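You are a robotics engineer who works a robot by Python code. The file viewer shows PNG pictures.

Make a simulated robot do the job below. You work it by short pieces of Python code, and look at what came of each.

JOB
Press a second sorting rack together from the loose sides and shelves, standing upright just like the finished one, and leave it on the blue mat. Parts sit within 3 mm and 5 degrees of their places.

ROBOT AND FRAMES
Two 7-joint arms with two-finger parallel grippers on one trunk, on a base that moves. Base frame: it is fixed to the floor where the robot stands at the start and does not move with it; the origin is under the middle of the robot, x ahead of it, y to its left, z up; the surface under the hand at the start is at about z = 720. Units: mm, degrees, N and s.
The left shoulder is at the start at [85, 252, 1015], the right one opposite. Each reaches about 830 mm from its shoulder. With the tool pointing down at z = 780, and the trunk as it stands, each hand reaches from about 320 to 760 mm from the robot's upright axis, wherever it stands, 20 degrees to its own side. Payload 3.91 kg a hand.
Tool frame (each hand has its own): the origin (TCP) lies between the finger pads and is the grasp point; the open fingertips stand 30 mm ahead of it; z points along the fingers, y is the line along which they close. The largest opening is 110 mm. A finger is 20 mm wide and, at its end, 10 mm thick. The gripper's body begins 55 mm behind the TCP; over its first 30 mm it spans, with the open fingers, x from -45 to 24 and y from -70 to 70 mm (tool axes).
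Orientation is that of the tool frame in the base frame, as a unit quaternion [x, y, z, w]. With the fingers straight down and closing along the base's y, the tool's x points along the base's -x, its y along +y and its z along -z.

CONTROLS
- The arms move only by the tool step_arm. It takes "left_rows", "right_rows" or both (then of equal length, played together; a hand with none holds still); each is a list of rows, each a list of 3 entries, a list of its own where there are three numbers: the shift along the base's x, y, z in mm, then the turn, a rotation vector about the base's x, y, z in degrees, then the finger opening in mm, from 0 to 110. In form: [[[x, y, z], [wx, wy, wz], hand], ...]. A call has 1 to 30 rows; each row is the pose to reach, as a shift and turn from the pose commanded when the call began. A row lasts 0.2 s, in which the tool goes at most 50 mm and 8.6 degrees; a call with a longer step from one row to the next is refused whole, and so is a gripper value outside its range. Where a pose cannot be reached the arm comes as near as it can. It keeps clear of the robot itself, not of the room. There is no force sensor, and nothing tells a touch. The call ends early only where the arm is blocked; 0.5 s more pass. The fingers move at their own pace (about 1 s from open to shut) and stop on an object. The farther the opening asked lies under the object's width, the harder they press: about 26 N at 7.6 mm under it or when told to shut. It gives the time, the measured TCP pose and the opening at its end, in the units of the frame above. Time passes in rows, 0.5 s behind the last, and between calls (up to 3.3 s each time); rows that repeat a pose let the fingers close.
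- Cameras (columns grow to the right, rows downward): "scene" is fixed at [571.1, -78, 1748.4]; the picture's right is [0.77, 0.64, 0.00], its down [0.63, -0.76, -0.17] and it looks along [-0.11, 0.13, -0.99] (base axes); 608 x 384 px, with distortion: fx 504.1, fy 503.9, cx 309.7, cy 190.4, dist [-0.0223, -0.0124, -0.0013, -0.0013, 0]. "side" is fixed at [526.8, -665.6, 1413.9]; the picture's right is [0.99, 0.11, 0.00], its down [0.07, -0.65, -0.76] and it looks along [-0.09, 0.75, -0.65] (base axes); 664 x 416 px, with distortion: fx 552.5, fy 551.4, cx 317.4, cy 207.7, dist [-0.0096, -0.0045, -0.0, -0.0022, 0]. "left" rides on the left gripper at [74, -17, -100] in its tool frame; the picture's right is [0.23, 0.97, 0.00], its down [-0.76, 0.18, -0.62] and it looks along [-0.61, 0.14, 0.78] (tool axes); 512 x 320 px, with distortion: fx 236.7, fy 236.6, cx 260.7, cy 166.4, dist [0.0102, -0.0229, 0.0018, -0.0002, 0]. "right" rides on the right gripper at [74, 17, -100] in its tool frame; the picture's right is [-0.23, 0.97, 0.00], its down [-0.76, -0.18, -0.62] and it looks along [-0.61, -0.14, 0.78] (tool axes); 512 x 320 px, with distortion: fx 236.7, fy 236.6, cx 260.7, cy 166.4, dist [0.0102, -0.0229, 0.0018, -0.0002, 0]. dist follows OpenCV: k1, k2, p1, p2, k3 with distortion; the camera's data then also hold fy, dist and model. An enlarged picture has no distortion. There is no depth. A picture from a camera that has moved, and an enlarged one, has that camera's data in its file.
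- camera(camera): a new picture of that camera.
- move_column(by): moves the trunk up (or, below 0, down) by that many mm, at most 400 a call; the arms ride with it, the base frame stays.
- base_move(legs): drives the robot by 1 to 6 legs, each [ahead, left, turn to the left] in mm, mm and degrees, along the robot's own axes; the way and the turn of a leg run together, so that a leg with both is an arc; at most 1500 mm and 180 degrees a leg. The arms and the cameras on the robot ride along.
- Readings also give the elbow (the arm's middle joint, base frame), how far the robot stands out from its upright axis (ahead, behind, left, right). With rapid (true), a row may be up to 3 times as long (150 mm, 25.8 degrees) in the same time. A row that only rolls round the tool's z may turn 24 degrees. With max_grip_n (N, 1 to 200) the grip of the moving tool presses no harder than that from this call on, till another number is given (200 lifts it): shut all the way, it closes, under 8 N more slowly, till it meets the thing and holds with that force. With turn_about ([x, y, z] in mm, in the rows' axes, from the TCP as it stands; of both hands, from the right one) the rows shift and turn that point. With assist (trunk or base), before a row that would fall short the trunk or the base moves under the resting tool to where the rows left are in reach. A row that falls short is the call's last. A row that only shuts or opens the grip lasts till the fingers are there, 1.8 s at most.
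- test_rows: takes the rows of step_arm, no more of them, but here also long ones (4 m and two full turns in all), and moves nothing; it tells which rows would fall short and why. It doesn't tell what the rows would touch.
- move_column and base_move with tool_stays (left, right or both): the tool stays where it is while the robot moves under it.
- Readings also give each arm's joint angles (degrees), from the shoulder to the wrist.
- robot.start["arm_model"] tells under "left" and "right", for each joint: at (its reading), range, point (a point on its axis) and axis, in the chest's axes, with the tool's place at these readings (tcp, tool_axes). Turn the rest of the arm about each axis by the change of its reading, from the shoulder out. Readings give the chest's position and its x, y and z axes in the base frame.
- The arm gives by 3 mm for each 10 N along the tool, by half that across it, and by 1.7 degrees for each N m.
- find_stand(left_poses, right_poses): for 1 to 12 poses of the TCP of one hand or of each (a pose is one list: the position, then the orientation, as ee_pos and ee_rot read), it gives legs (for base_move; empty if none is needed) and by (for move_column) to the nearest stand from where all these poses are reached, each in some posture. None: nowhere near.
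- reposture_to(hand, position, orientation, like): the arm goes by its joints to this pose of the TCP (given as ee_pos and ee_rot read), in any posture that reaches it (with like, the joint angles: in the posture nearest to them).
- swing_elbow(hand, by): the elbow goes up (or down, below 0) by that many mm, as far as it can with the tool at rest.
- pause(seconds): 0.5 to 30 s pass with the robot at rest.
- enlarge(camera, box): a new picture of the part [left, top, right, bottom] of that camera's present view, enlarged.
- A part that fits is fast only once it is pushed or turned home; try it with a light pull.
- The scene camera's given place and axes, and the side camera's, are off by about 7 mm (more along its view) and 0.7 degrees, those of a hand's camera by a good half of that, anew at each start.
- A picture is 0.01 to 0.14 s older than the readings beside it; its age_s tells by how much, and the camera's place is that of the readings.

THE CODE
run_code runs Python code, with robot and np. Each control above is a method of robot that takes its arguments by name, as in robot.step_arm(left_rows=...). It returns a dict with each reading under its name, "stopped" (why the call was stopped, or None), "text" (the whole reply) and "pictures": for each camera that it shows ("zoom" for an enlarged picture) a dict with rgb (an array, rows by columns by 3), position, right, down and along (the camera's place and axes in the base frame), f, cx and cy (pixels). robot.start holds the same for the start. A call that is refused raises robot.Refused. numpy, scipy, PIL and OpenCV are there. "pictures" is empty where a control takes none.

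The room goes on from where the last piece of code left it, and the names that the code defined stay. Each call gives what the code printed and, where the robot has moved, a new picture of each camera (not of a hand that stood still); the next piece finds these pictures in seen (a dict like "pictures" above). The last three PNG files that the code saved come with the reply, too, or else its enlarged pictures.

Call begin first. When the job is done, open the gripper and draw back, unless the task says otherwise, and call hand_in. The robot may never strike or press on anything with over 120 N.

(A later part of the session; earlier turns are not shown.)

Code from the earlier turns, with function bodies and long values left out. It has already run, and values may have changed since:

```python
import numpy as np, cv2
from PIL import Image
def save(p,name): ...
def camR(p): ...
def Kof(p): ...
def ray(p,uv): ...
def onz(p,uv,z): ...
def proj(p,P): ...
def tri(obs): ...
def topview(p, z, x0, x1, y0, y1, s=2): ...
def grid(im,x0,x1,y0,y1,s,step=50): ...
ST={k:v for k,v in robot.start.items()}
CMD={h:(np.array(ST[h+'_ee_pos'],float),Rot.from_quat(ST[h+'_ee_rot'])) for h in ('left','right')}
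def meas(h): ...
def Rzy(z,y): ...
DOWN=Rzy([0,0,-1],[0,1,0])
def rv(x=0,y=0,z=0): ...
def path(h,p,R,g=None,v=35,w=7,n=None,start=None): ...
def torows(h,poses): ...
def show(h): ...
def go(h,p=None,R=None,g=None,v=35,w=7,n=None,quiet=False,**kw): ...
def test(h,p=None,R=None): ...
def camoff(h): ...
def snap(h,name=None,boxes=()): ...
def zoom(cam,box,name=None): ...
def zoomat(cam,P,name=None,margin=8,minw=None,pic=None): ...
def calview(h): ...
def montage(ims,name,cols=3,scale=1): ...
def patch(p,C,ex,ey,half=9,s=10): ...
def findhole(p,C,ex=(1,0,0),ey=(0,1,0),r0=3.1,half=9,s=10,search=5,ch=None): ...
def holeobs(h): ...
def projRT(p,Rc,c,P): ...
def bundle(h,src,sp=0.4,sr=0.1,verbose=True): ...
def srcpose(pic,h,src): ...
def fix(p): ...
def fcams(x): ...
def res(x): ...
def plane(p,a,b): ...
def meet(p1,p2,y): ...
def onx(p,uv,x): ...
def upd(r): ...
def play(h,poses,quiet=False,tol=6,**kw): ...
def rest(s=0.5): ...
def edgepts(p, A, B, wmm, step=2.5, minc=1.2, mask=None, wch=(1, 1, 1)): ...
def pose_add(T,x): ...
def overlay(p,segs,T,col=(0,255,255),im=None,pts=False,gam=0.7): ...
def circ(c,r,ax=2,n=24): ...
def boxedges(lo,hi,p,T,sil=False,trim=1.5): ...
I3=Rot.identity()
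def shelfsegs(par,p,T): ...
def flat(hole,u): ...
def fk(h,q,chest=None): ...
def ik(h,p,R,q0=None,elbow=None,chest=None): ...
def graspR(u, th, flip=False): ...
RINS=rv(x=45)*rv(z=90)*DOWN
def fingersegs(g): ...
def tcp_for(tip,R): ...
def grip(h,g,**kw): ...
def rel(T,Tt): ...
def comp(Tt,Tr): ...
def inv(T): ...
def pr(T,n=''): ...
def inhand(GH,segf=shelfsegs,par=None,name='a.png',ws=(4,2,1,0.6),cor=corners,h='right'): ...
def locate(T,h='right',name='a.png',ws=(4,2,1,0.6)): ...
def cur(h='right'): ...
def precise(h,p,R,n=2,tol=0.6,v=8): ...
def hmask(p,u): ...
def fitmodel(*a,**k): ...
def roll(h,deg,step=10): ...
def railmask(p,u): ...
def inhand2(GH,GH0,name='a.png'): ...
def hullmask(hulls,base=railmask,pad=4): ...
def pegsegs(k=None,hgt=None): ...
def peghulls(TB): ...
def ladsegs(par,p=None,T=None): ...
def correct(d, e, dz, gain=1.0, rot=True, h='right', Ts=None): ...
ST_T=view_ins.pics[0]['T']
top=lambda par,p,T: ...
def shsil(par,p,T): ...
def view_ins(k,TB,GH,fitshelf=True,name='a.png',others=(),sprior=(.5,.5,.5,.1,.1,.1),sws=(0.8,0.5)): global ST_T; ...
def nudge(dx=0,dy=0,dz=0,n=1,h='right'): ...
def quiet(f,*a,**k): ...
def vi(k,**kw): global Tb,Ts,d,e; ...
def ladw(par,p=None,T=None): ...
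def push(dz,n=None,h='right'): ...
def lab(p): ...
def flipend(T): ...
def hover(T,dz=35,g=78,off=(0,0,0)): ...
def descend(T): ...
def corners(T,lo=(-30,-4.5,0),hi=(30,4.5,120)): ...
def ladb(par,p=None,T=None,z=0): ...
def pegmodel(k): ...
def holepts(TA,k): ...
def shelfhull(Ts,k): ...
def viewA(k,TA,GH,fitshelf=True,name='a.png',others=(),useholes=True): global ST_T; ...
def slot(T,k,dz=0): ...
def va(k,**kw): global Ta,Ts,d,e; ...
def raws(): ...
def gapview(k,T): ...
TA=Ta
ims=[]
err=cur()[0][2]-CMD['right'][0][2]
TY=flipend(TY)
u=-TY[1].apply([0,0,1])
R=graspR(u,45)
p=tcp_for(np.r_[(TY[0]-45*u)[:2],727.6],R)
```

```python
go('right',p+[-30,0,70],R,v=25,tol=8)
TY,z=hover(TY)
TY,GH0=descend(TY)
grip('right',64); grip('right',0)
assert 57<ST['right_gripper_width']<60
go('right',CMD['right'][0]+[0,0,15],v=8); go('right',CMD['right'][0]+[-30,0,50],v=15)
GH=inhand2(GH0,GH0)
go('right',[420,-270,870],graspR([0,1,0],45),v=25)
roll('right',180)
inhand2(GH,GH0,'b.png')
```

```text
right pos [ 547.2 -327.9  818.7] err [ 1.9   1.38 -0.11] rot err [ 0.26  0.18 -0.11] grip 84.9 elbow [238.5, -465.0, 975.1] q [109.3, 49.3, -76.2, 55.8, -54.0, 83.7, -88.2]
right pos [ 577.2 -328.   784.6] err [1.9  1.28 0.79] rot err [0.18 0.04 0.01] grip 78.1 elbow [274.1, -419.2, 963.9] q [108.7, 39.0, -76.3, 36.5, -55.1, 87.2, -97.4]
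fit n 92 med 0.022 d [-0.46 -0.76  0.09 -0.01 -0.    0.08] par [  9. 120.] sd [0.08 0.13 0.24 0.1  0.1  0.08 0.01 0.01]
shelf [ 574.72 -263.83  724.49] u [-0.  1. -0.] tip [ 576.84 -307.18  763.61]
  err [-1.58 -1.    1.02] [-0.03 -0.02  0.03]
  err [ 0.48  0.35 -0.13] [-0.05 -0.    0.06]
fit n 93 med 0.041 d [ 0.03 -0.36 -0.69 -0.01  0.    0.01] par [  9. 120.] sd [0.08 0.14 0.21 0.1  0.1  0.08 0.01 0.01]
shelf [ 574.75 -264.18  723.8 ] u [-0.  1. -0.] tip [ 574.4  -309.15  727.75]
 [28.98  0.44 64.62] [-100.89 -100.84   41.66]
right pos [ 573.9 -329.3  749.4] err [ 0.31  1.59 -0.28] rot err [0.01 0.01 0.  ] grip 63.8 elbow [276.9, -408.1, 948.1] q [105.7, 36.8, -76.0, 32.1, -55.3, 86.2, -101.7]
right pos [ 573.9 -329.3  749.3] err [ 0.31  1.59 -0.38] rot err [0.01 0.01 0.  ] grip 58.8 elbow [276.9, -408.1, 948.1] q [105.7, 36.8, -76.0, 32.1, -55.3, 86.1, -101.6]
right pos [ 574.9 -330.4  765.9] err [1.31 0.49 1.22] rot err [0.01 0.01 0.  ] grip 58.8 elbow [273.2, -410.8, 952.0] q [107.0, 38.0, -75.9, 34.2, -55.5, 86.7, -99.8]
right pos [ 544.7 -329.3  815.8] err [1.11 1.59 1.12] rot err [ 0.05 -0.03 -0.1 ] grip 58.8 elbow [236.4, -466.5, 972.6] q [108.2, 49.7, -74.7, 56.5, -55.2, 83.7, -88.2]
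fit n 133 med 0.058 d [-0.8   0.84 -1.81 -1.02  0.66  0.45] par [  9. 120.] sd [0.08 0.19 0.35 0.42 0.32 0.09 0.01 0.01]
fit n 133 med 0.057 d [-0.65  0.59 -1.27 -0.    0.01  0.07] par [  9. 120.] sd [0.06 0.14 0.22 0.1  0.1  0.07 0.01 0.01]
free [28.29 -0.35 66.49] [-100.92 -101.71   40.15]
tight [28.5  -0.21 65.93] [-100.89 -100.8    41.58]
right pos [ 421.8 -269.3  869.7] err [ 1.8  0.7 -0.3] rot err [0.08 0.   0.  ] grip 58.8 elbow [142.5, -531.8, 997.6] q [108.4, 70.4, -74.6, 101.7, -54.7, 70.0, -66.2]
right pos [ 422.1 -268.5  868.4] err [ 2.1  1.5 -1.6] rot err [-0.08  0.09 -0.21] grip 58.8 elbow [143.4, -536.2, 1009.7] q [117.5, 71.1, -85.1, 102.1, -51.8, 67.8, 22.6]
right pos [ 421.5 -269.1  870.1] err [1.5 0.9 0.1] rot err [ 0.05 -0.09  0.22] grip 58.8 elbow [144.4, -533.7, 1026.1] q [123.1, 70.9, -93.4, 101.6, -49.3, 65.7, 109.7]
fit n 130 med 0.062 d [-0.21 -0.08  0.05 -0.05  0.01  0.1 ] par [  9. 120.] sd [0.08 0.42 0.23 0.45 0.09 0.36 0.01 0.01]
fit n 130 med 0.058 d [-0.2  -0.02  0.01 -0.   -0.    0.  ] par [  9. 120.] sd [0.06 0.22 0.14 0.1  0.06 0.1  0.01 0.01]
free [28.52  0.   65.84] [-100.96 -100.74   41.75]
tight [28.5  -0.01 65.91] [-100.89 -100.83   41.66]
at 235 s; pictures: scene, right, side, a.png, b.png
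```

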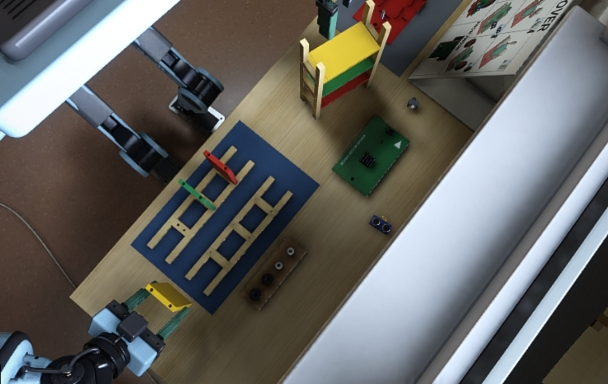

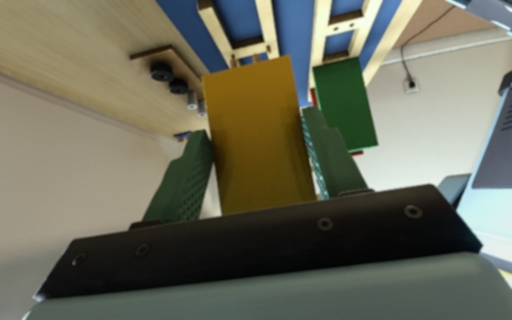

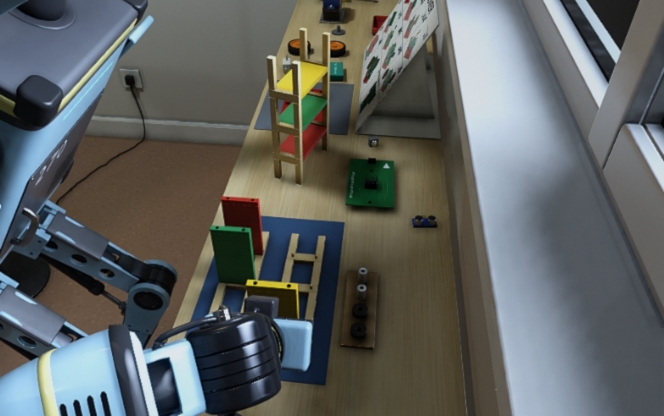

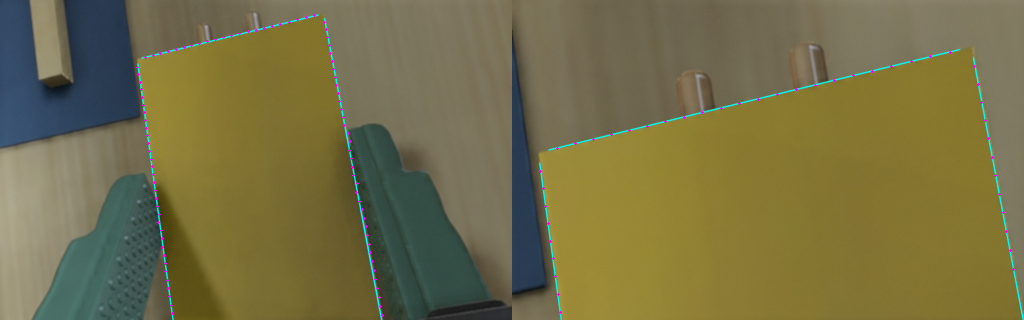

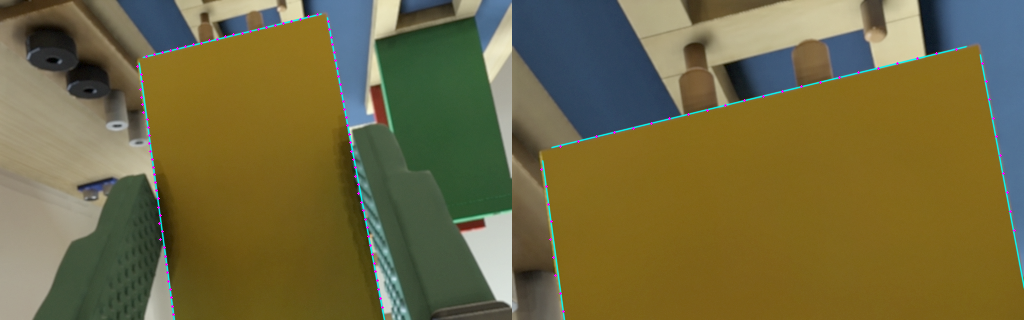

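```python
GH=(np.array([28.95,0.1,64.7]),GH0[1])
Tt=comp(slot(TA,0,16),inv(GH)); pr(Tt)
go('right',Tt[0]+[0,-20,40],Tt[1],v=25); go('right',Tt[0],v=10); rest()
OTH=[slot(TA,2),slot(TA,1)]
T,Ts,d,e=viewA(0,TA,GH,others=OTH)
```

```text
[ 327.48 -179.46  814.43] [-101.43  100.5    42.05]
right pos [ 329.7 -202.   854.5] err [ 2.22 -2.54  0.07] rot err [-0.05 -0.09 -0.13] grip 58.8 elbow [113.0, -546.5, 1022.4] q [120.8, 77.0, -94.5, 126.4, -59.9, 52.8, 125.5]
right pos [ 326.9 -178.7  814. ] err [-0.58  0.76 -0.43] rot err [-0.12 -0.08  0.05] grip 58.8 elbow [132.3, -537.9, 1015.7] q [119.9, 73.0, -101.2, 126.5, -64.8, 45.4, 126.4]
fit n 199 med 0.038 d [ 0.08  1.09 -0.28 -0.   -0.08  0.03] par [-0.17  0.15] sd [0.06 0.41 0.16 0.1  0.06 0.09 0.03 0.09]
fit n 167 med 0.038 d [-1.52 -0.91  1.15  0.02  0.01 -0.16] par [-0.01] sd [0.13 0.22 0.19 0.09 0.09 0.1  0.03]
holes [([-0.01, 0.08, -0.0], 48, np.float64(0.04)), ([-0.02, 0.13, 0.0], 48, np.float64(0.04))]
A [324.81 -84.15 733.36] [0.03 0.03 0.41]  shelf rel. slot [ 1.83  3.   13.95] rot [-0.05 -0.12  0.12]
GH [28.38  0.01 65.66] [-100.93 -100.76   41.59]
arm err [-0.04  1.03 -0.63]
at 239 s; pictures: scene, right, side, a.png
```

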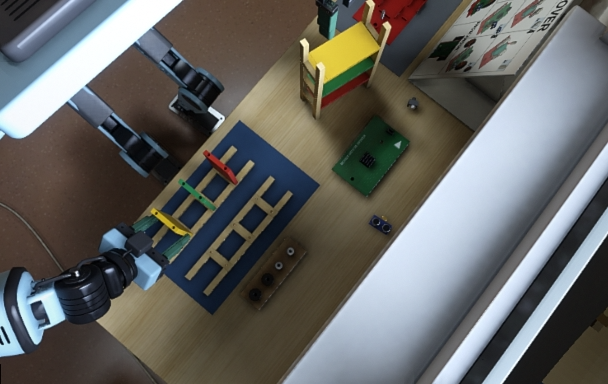

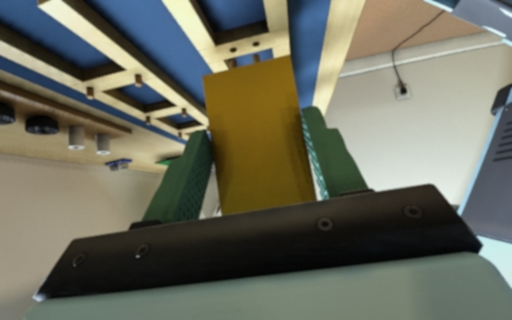

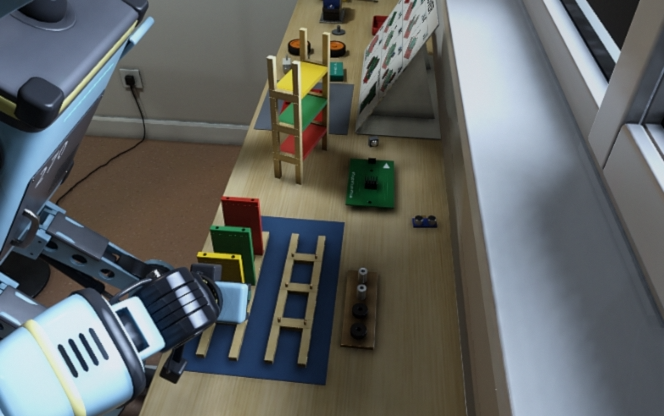

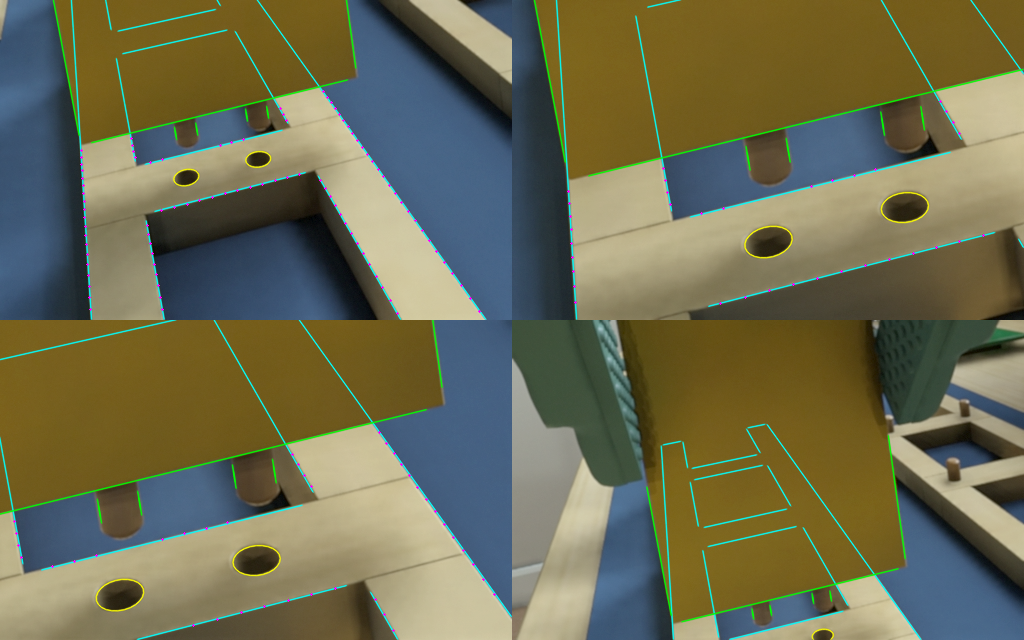

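```python
GH=(np.array([28.95,0.05,64.7]),rel(Ts,ST_T)[1]); TA=T
kw=dict(others=OTH,fitshelf=False,useholes=False)
va(0,**kw)
nudge(-d[0],-(d[1]-0.2),-(d[2]-11),n=3); va(0,**kw)
nudge(-d[0]*.6,-(d[1]-0.2)*.6,-(d[2]-9.5),n=2); va(0,**kw)
nudge(-d[0]*.5,-(d[1]-0.2)*.5,-(d[2]-6.2),n=4); va(0,**kw)
montage(raws(),'a.png',cols=2)
```

```text
d [ 1.8   2.   14.17] rot [-0.07 -0.13  0.14] | A [324.82 -84.24 733.44] 0.4 | GH [ 0. -0.  0.] | arm err [-0.04  1.03 -0.63] [-0.02 -0.03 -0.07]
d [ 0.66 -0.22 12.5 ] rot [-0.1  -0.24  0.09] | A [325.88 -84.4  732.32] 0.38 | GH [ 0. -0.  0.] | arm err [ 1.51  0.48 -0.23] [-0.05 -0.16 -0.12]
d [ 0.62 -0.19  9.83] rot [-0.13 -0.18  0.03] | A [325.68 -84.27 732.7 ] 0.48 | GH [ 0. -0.  0.] | arm err [1.86 0.42 0.48] [-0.08 -0.09 -0.09]
d [0.54 0.27 7.35] rot [ 0.06 -0.31  0.  ] | A [325.32 -84.25 731.68] 0.6 | GH [-0.  0. -0.] | arm err [1.76 0.51 0.56] [ 0.09 -0.23  0.01]
at 241 s; pictures: scene, right, side, a.png
```

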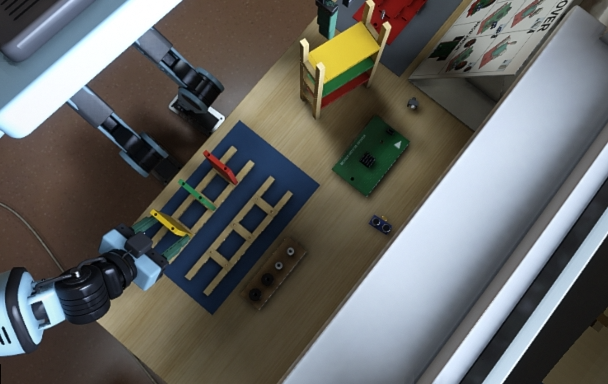

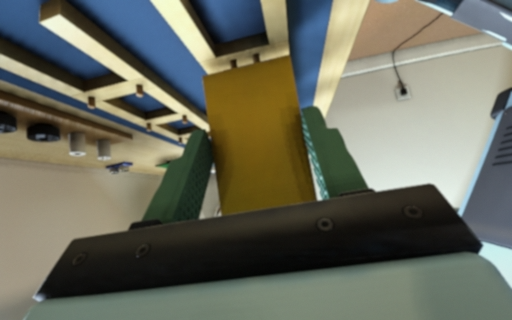

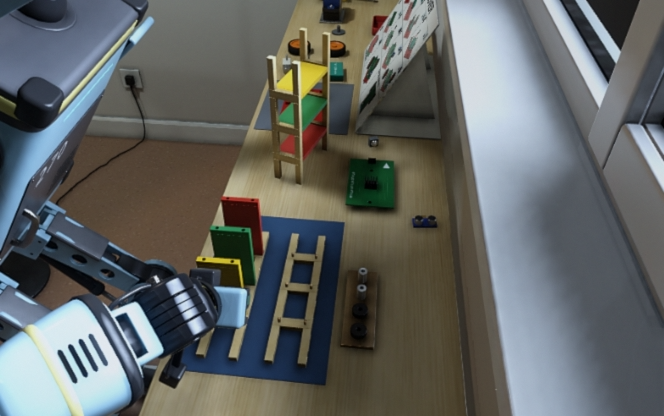

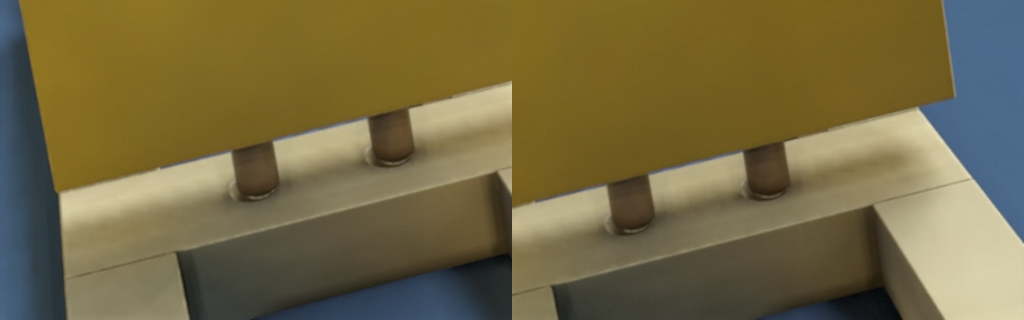

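```python
p0,R0=CMD['right']
play('right',[(p0+[0,0,1.0],R0,0),(p0+[-0.5,0,1.4],R0,0),(p0+[-0.65,0,1.0],R0,0),(p0+[-0.65,0,0],R0,0),(p0+[-0.65,0,-1],R0,0),(p0+[-0.65,0,-2],R0,0)],quiet=True)
va(0,**kw); montage(raws(),'a.png',cols=2)
```

```text
d [-0.1   0.17  5.97] rot [ 0.5  -0.4  -0.13] | A [324.95 -84.9  732.58] 0.56 | GH [ 0. -0.  0.] | arm err [ 1.19 -0.75  1.88] [ 0.53 -0.3  -0.17]
at 242 s; pictures: scene, side, a.png
```

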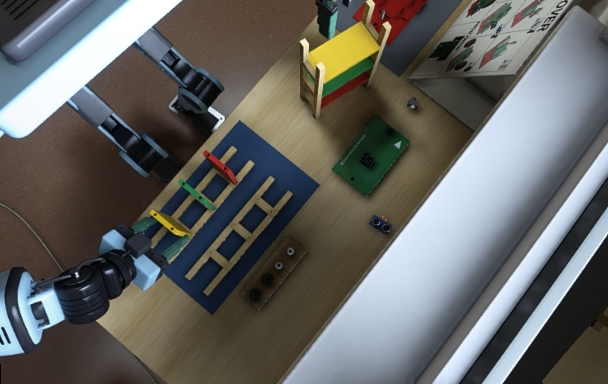

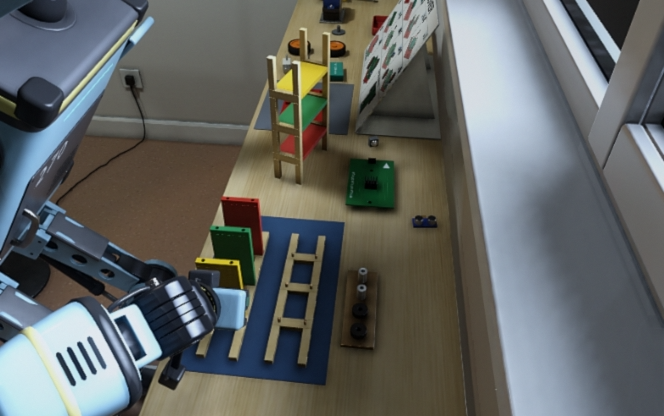

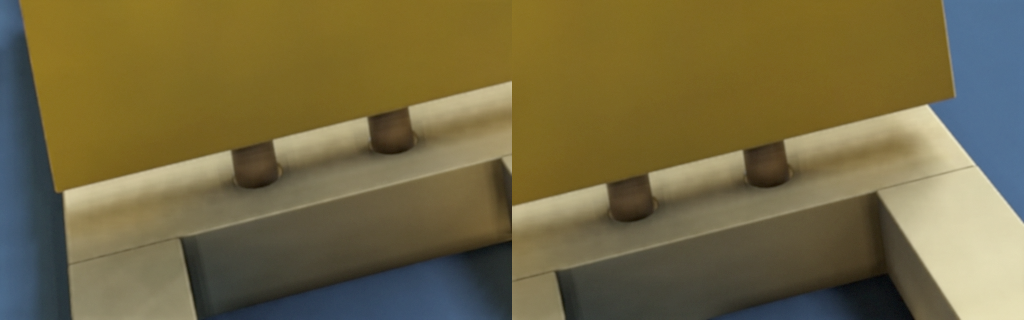

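```python
TA=Ta; ims=[]
for dz in (-4,-3.5,-3,-2.5):
    push(dz); ims.append(gapview(0,TA))
err=cur()[0][2]-CMD['right'][0][2]
push(err,n=5); push(3); rest(); ims.append(gapview(0,TA))
montage(ims,'a.png',cols=3)
```

```text
arm err [ 1.32 -0.43  4.19] [ 0.61 -0.31 -0.13] shelf bottom [ 325.66 -155.32  736.84] grip 58.8
arm err [ 1.5  -0.29  6.71] [ 0.9  -0.48 -0.19] shelf bottom [ 326.07 -154.85  735.99] grip 58.8
arm err [0.73 0.48 6.64] [ 0.58 -0.27 -0.01] shelf bottom [ 324.97 -154.45  732.77] grip 58.8
arm err [ 1.05 -0.62  8.69] [ 0.99 -0.27 -0.01] shelf bottom [ 325.3  -155.07  732.52] grip 58.8
arm err [1.78 0.7  0.24] [-0.18 -0.1  -0.06] shelf bottom [ 325.85 -155.1   735.23] grip 58.8
at 248 s; pictures: scene, right, side, a.png
```

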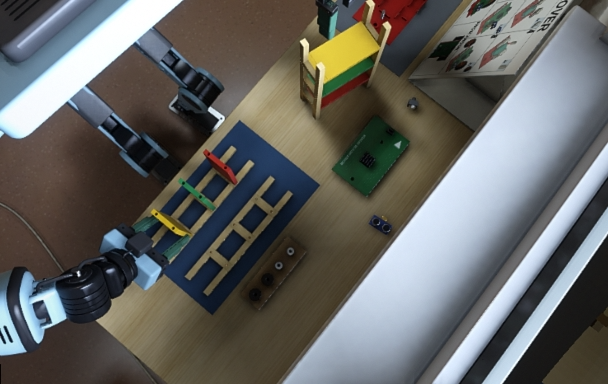

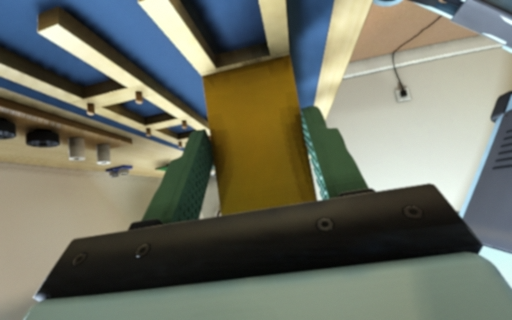

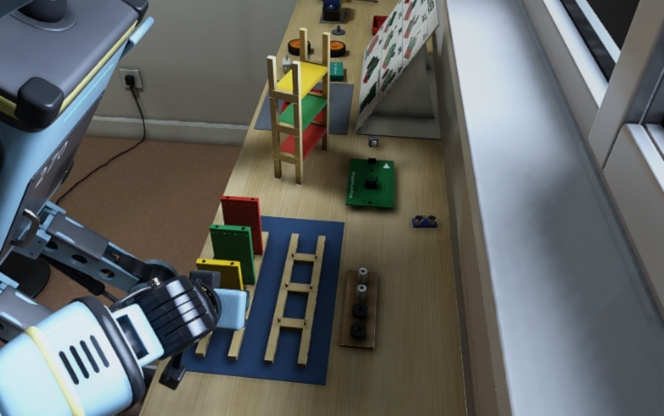

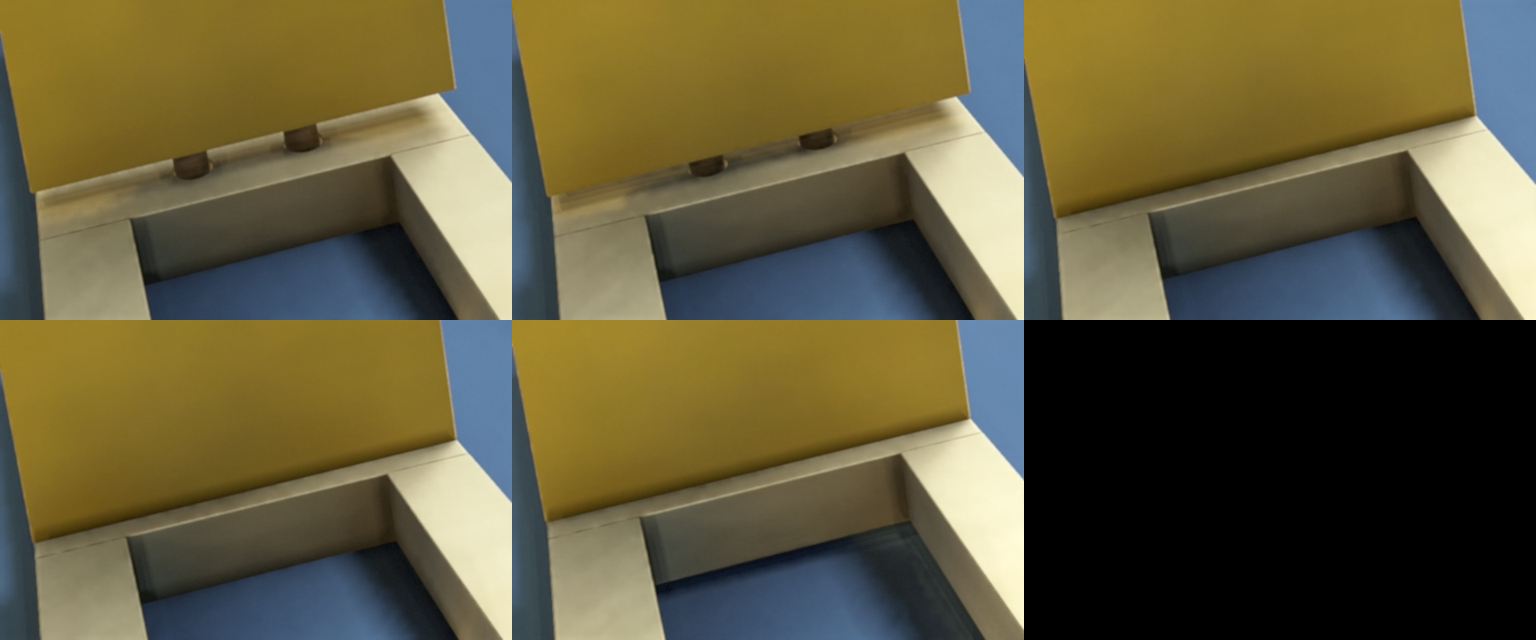

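```python
push(-3.0); rest(); grip('right',85)
go('right',CMD['right'][0]+[0,-45,30],v=12); go('right',[420,-270,900],RINS,v=25)
roll('right',-180)
RV=graspR([0,1,0],0)
go('right',[420,-230,940],graspR([0,1,0],20)); go('right',[390,-120,940],RV); rest()
TB=(np.array([426.5,-79.5,732.]),rv(z=0.3))
def ladcorners(T,y0=-141,y1=124): return corners(T,(-30,y0,-10),(30,y1,0))
def locB(T,name='a.png',occl=(),ys=((-141,-40),(-50,50),(30,124)),prior=(3,3,2,.1,.1,2),ws=(3,1.5,0.7),z=0):
    fp=fix(snap('right')); zz=[]
    for a,b in ys:
        P=ladcorners(T,a,b); uv=proj(fp,P.mean(0))[0]
        if 0<uv[0]<512 and 0<uv[1]<230: zz.append(fix(zoomat('right',P,pic=fp,margin=5)))
    seg=lambda par,p,T:ladb(par,p,T,z)
    T,b=fitmodel(zz,seg,T,[0.05],prior=prior,psd=[.15],ws=ws,mask=hullmask(list(occl),hmask))
    montage([overlay(q,seg(b,0,0),T,pts=True) for q in zz],name,cols=3); pr(T,'B'); locB.pics=zz
    return T
TB=locB(TB,occl=[corners(slot(TA,k)) for k in range(3)])
```

```text
right pos [ 325.7 -181.5  799. ] err [ 1.38 -0.69  0.68] rot err [-0.05 -0.09 -0.13] grip 84.7 elbow [128.0, -542.0, 1010.9] q [117.5, 73.0, -101.2, 125.9, -65.6, 44.3, 124.9]
right pos [ 324.7 -226.1  828.2] err [ 0.38 -0.29 -0.12] rot err [-0.05 -0.09 -0.13] grip 84.7 elbow [90.8, -553.6, 1018.4] q [119.3, 80.4, -97.4, 124.8, -58.5, 52.7, 118.0]
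right pos [ 421.7 -269.1  900.9] err [1.7 0.9 0.9] rot err [-0.03  0.19  0.17] grip 84.7 elbow [141.8, -536.9, 1033.5] q [129.2, 71.1, -94.6, 102.1, -47.7, 68.6, 112.8]
right pos [ 422.  -268.7  900.7] err [2.  1.3 0.7] rot err [-0.08 -0.    0.  ] grip 84.7 elbow [140.3, -536.7, 1021.5] q [122.1, 71.2, -85.4, 102.4, -50.3, 70.3, 24.9]
right pos [ 420.2 -269.4  900.4] err [0.2 0.6 0.4] rot err [-0.1   0.03 -0.07] grip 84.7 elbow [145.2, -534.1, 1005.8] q [112.5, 70.7, -74.2, 102.3, -53.5, 72.8, -63.2]
right pos [ 421.4 -230.3  940.9] err [ 1.4 -0.3  0.9] rot err [ 0.03 -0.31 -0.14] grip 84.7 elbow [202.3, -500.8, 1042.9] q [129.2, 59.3, -79.4, 107.2, -70.6, 87.6, -39.6]
right pos [ 391.6 -121.2  938.9] err [ 1.6 -1.2 -1.1] rot err [ 0.16 -0.16 -0.32] grip 84.7 elbow [283.5, -406.2, 1084.0] q [134.5, 37.1, -85.0, 110.9, -78.3, 97.3, -14.7]
fit n 451 med 0.039 d [-0.52 -3.7  -0.2   0.07  0.02 -0.15] par [0.19] sd [0.03 0.06 0.23 0.09 0.1  0.02 0.02]
B [425.98 -83.2  731.8 ] [0.07 0.02 0.15]
at 261 s; pictures: scene, right, side, a.png
```

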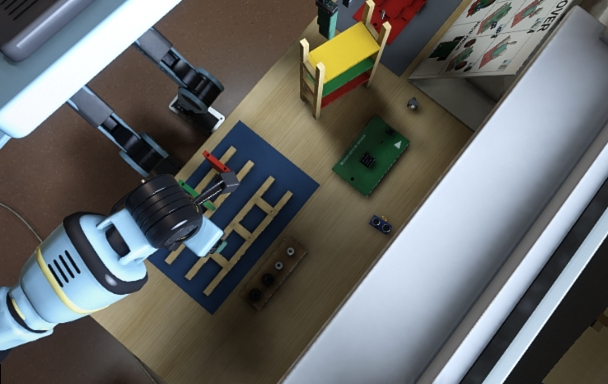

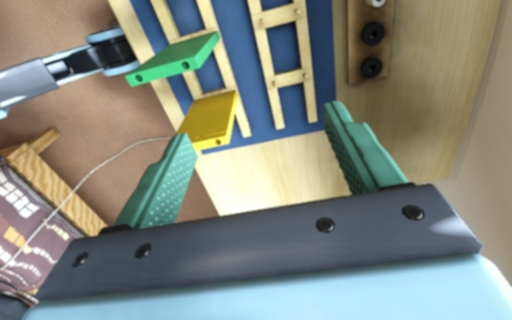

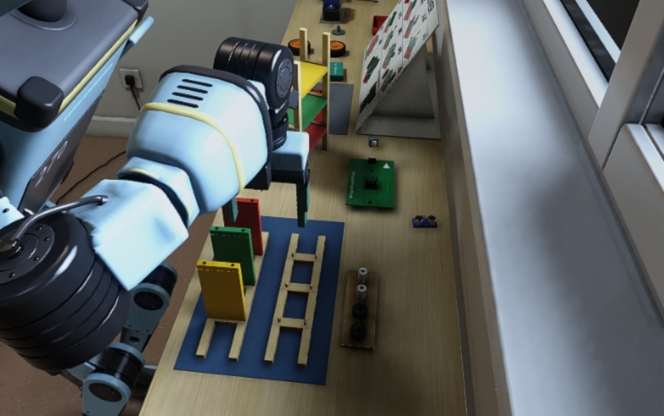

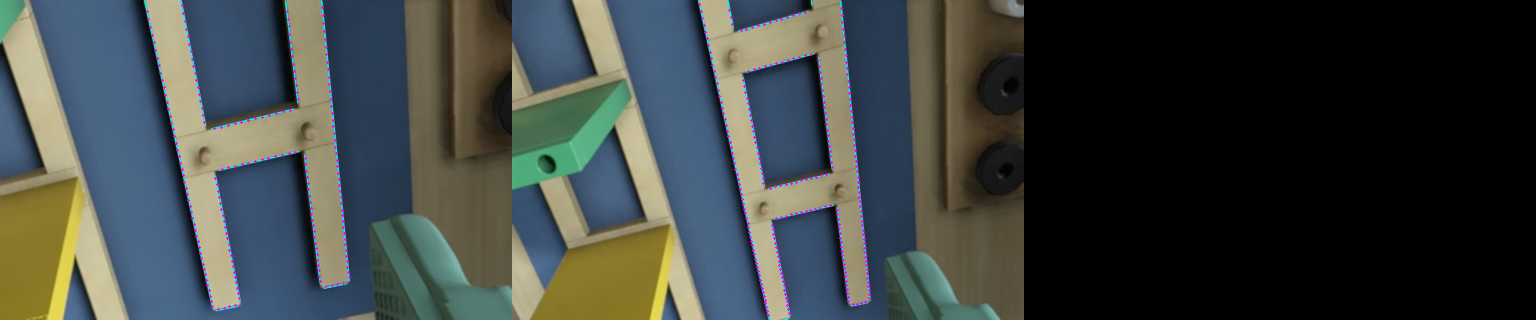

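```python
RB=rv(z=0.15)*RV
pb=tcp_for(np.r_[comp(TB,(np.array([0,-35.,0]),I3))[0][:2],723.6],RB)
go('right',pb+[0,0,140],RB,g=76,v=25); go('right',pb+[0,0,60],v=15); go('right',pb+[0,0,14],v=10); precise('right',pb+[0,0,14],RB,n=1,tol=1)
go('right',CMD['right'][0]+[0,0,-14],v=5); precise('right',pb,RB,n=1,tol=0.8)
TB=locB(TB,ws=(2,1,0.6),ys=((-141,-40),(-90,0))); GB=rel(TB,locB.pics[0]['T']); pr(GB); print('tip',comp(locB.pics[0]['T'],(np.array([0,0,30.]),I3))[0])
```

```text
right pos [ 428.3 -119.6  893.8] err [ 2.22 -1.4   0.2 ] rot err [ 0.24 -0.08  0.01] grip 75.9 elbow [294.5, -397.6, 1057.1] q [129.5, 35.3, -87.7, 104.8, -84.3, 93.9, -20.3]
right pos [ 425.5 -117.5  813.1] err [-0.58  0.7  -0.5 ] rot err [0.24 0.08 0.01] grip 75.9 elbow [296.0, -398.7, 1022.1] q [121.6, 35.2, -92.3, 105.5, -92.8, 86.8, -19.7]
right pos [ 426.5 -119.   768.4] err [ 0.42 -0.8   0.8 ] rot err [ 0.24 -0.08  0.01] grip 75.9 elbow [294.3, -396.8, 997.4] q [117.3, 34.9, -94.4, 104.0, -97.3, 83.1, -20.3]
  err [-1.4   1.15 -0.95] [-0.23  0.05 -0.05]
right pos [ 426.7 -118.2  753.1] err [ 1.81 -0.98  0.31] rot err [ 0.07  0.11 -0.1 ] grip 75.9 elbow [296.0, -392.6, 989.2] q [115.8, 34.0, -95.2, 103.0, -98.6, 82.3, -20.2]
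  err [-0.43 -0.76  0.27] [ 0.08 -0.23  0.03]
fit n 292 med 0.028 d [ 0.54 -1.22  0.26 -0.    0.02 -0.02] par [0.08] sd [0.05 0.08 0.13 0.08 0.09 0.05 0.02]
B [426.52 -84.42 732.06] [0.06 0.04 0.13]
 [33.05  0.17 21.23] [127.26 127.25  -0.37]
tip [ 426.39 -117.49  723.33]
at 266 s; pictures: scene, right, side, a.png
```

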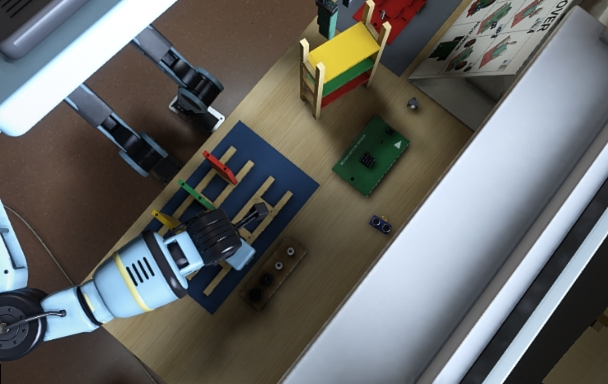

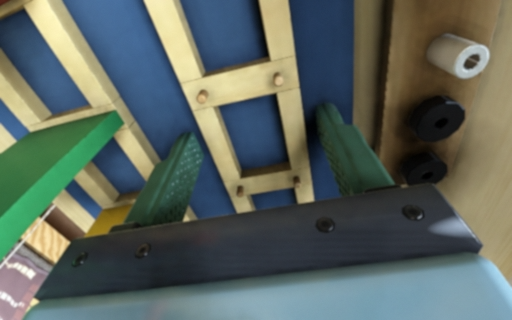

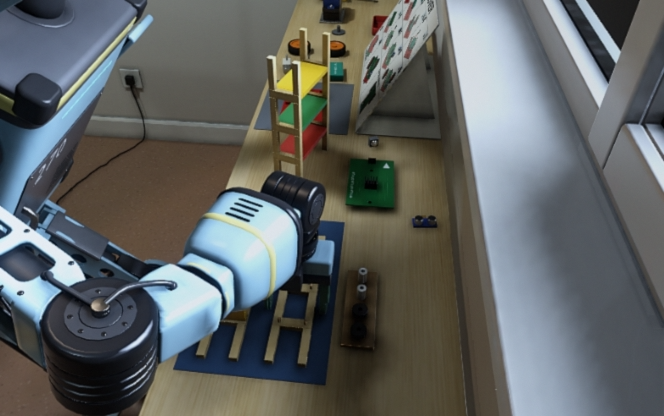

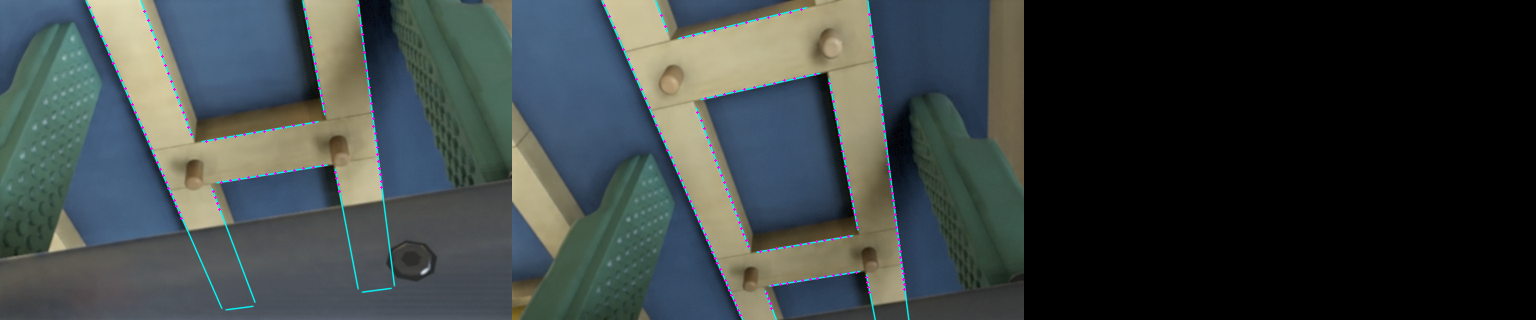

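```python
grip('right',64); grip('right',0)
go('right',CMD['right'][0]+[0,0,20],v=8); go('right',CMD['right'][0]+[0,0,140],v=25); rest()
T=locB(comp(cur(),GB),ws=(2,1,0.6),ys=((-141,-40),(-90,0)),prior=(2,2,2,1,1,1)); GB=rel(T,locB.pics[0]['T']); pr(GB)
Tt=comp(comp(TA,(np.array([0,0,150.]),I3)),inv(GB)); pr(Tt)
go('right',Tt[0],Tt[1],v=20); rest()
fp=fix(snap('right')); z=fix(zoomat('right',corners(TA,(-32,-80,100),(32,10,150)),pic=fp,margin=5))
im=overlay(z,ladb([]),comp(z['T'],GB))
for k in range(3): im=overlay(z,boxedges((-30,-4.5,0),(30,4.5,120),z,slot(TA,k)),slot(TA,k),(255,0,0),im)
Image.fromarray(cv2.resize(im,None,fx=2,fy=2)).save('b.png')
```

```text
right pos [ 426.6 -118.2  753.1] err [ 1.71 -0.98  0.31] rot err [ 0.07  0.11 -0.1 ] grip 64.1 elbow [296.0, -392.6, 989.2] q [115.8, 34.0, -95.2, 103.0, -98.6, 82.3, -20.2]
right pos [ 426.7 -118.2  753.1] err [ 1.81 -0.98  0.31] rot err [ 0.07  0.11 -0.1 ] grip 58.9 elbow [296.0, -392.6, 989.2] q [115.8, 34.0, -95.2, 103.0, -98.6, 82.3, -20.2]
right pos [ 426.1 -117.   774.1] err [1.21 0.22 1.31] rot err [ 0.07  0.11 -0.1 ] grip 58.9 elbow [296.6, -391.1, 997.6] q [117.5, 34.4, -93.8, 103.9, -96.8, 84.2, -20.1]
right pos [ 424.  -117.1  913.2] err [-0.89  0.12  0.41] rot err [0.15 0.03 0.22] grip 58.9 elbow [295.2, -396.5, 1069.4] q [132.9, 34.4, -87.5, 104.0, -81.1, 95.6, -19.9]
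fit n 226 med 0.067 d [ 0.05  0.02 -0.04  0.04  0.28  0.05] par [0.03] sd [0.07 0.11 0.29 0.18 0.37 0.07 0.03]
B [425.72 -83.63 892.69] [0.06 0.3  0.2 ]
 [33.08  0.22 21.27] [-127.2  -127.08    0.11]
 [ 325.07 -118.02  903.93] [126.61 127.73  -0.1 ]
right pos [ 325.9 -117.4  903.3] err [ 0.83  0.62 -0.63] rot err [-0.01  0.06  0.15] grip 58.9 elbow [279.1, -421.7, 1065.4] q [132.1, 39.8, -85.5, 125.8, -79.6, 94.3, -3.9]
at 273 s; pictures: scene, right, side, a.png, b.png
```

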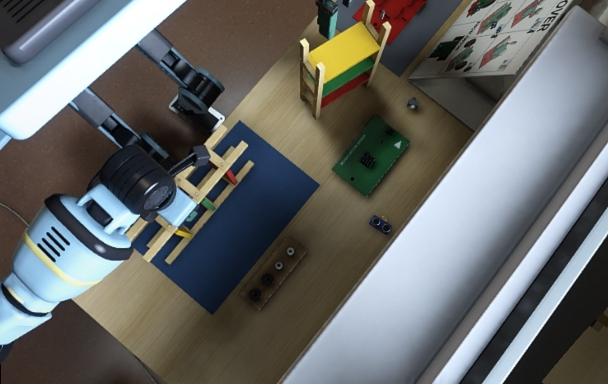

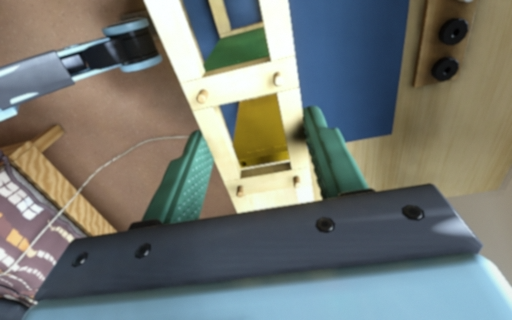

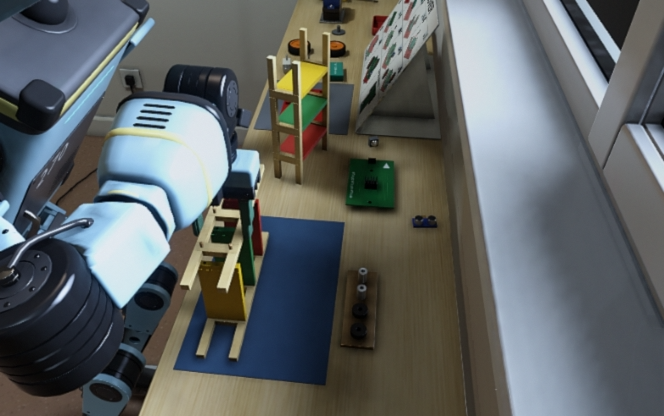

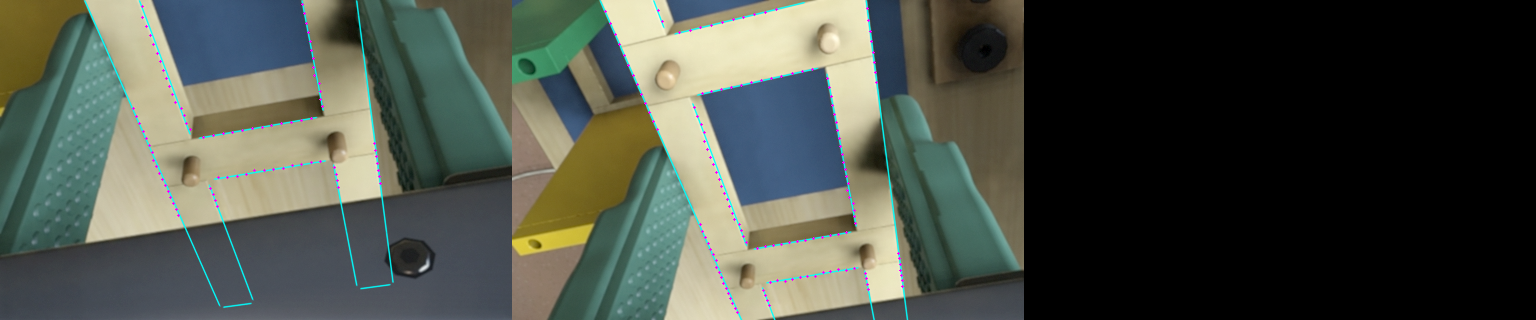

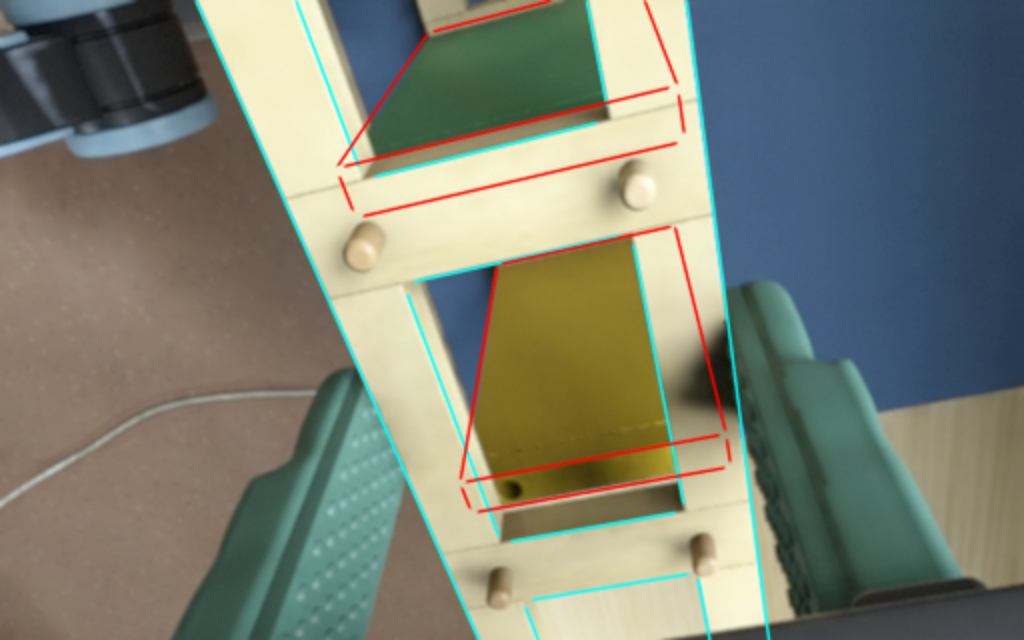

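```python
T=comp(z['T'],GB)
_,par=fitmodel([z],lambda par,p,T:[((-12,-63,0),(12,-63,0)),((-12,-63,-par[0]),(12,-63,-par[0])),((-12,8,0),(12,8,0))],T,[10],prior=(.01,.3,.01,.01,.01,.01),psd=[3],ws=(1.5,0.8))
TH=10. if abs(par[0]-10)<1 else float(par[0]); print('thickness',par)
ztop=732.2+120+TH
go('right',CMD['right'][0]+[0,0,-(T[0][2]-ztop)+5],v=8,quiet=True); T=comp(cur(),GB); print(T[0])
go('right',CMD['right'][0]+[0,0,-(T[0][2]-ztop)-0.8],v=3); rest(); T=comp(cur(),GB); print(T[0])
grip('right',66); grip('right',85); go('right',CMD['right'][0]+[0,0,35],v=10); rest()
TB=locB(T,ws=(2,1,0.6),ys=((-141,-40),(-90,0)),occl=())
```

```text
fit n 27 med 0.017 d [-0.    0.08 -0.    0.   -0.   -0.  ] par [9.28] sd [0.01 0.08 0.01 0.01 0.01 0.01 0.19]
thickness [9.28]
[326.55 -82.49 869.33]
right pos [ 325.9 -116.9  883.7] err [0.83 1.12 1.99] rot err [0.07 0.14 0.15] grip 58.9 elbow [277.4, -421.3, 1058.7] q [129.7, 40.1, -87.9, 126.5, -83.1, 92.1, -3.9]
[326.5  -84.44 862.43]
right pos [ 324.7 -118.8  881.5] err [-0.37 -0.78 -0.21] rot err [0.15 0.22 0.15] grip 65.9 elbow [282.4, -423.5, 1058.5] q [129.6, 40.1, -88.0, 126.5, -83.1, 92.1, -3.9]
right pos [ 324.7 -118.8  881.5] err [-0.37 -0.78 -0.21] rot err [0.07 0.14 0.15] grip 84.9 elbow [282.4, -423.5, 1058.5] q [129.6, 40.1, -88.0, 126.5, -83.1, 92.1, -3.9]
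right pos [ 326.4 -118.   916. ] err [ 1.33  0.02 -0.71] rot err [0.15 0.22 0.15] grip 84.9 elbow [278.4, -420.6, 1074.1] q [132.6, 40.0, -84.7, 125.2, -78.3, 95.0, -4.4]
fit n 355 med 0.061 d [-0.74  0.3  -1.1   0.03 -0.01  0.07] par [0.01] sd [0.05 0.08 0.16 0.09 0.1  0.04 0.02]
B [325.76 -84.13 861.33] [0.15 0.17 0.77]
at 280 s; pictures: scene, right, side, a.png
```

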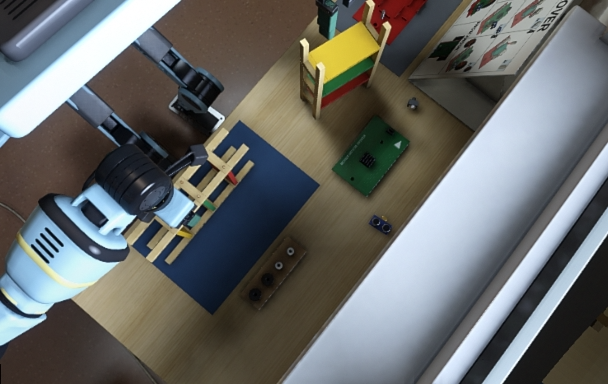

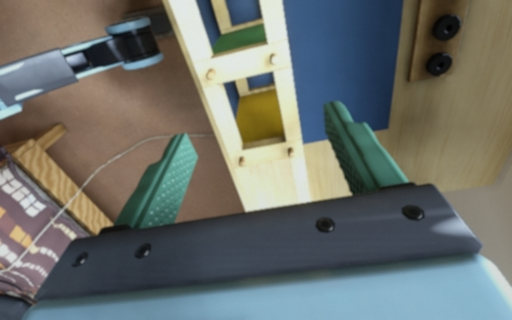

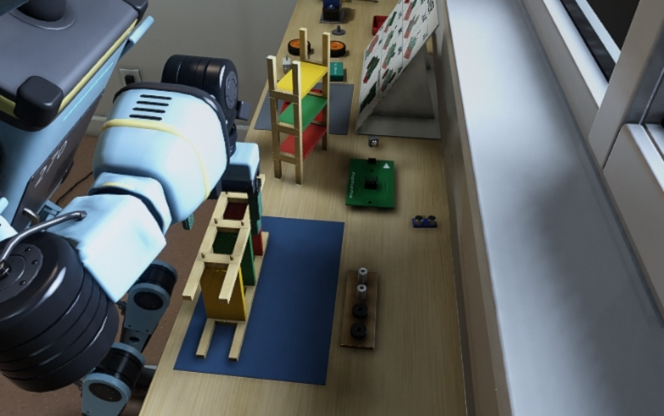

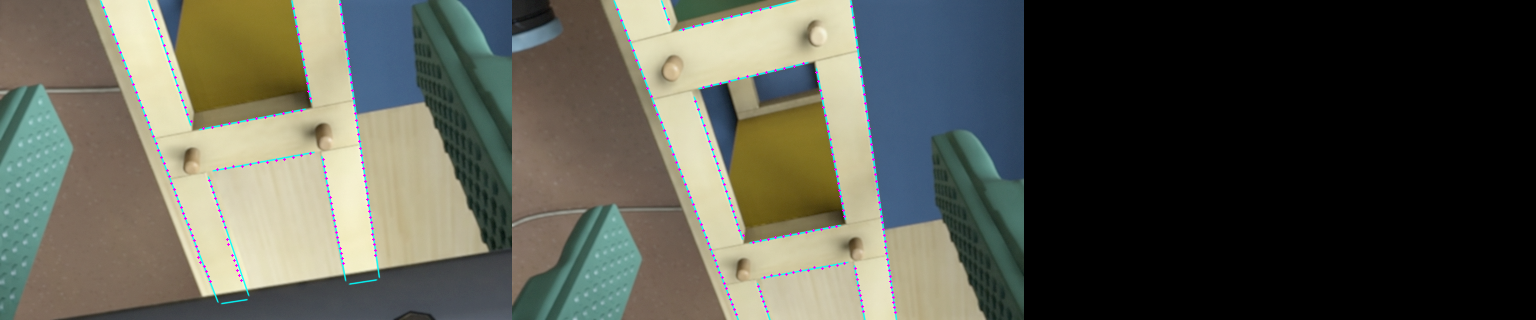

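```python
TH=9.5
RH=rv(z=0.7)*rv(x=90)*rv(z=90)*DOWN
tipH=comp(TB,(np.array([0,-84.,-4.5]),I3))[0]; ph=tcp_for(tipH,RH); print(ph)
go('right',[350,-200,950],v=25); go('right',[400,-290,930],graspR([0,1,0],50))
roll('right',180)
pre=ph-RH.apply([0,0,90])
test('right',pre,RH); print(ik('right',pre,RH)[0],ik('right',ph,RH)[0])
go('right',pre,RH,v=20,w=6,g=90); rest()
fp=fix(snap('right')); Image.fromarray(cv2.resize(overlay(fp,ladb([],z=-TH),TB),None,fx=2,fy=2)).save('a.png')
```

```text
[ 327.24 -198.11  856.6 ]
right pos [ 351.9 -199.6  951.3] err [1.9 0.4 1.3] rot err [0.15 0.22 0.15] grip 84.9 elbow [230.2, -474.3, 1079.7] q [135.3, 52.3, -82.4, 121.5, -75.2, 100.3, -19.4]
right pos [ 402.4 -290.   929.7] err [ 2.4  0.  -0.3] rot err [ 0.09 -0.22 -0.1 ] grip 84.9 elbow [113.1, -547.0, 1015.8] q [112.5, 75.9, -72.5, 103.2, -46.2, 74.3, -67.0]
right pos [ 400.4 -289.5  930.5] err [0.4 0.5 0.5] rot err [-0.05  0.15 -0.31] grip 84.9 elbow [114.3, -545.1, 1027.0] q [117.6, 76.2, -79.1, 103.3, -45.0, 73.1, 22.1]
right pos [ 400.8 -289.9  930.8] err [0.8 0.1 0.8] rot err [-0.17  0.18 -0.  ] grip 84.9 elbow [115.4, -544.4, 1036.9] q [123.0, 76.2, -85.8, 103.0, -43.7, 72.3, 110.8]
every row is in reach
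[ 99.79  82.93 -94.85 103.29   0.31  70.19  61.01] [ 93.06  76.99 -87.44 113.72  -1.09  53.83  62.34]
right pos [ 327.8 -290.9  856.4] err [-0.54 -2.8  -0.2 ] rot err [-0.05 -0.4  -0.41] grip 89.9 elbow [67.5, -557.8, 1001.1] q [96.2, 83.1, -91.3, 103.2, 0.0, 70.1, 60.7]
at 290 s; pictures: scene, right, side, a.png
```

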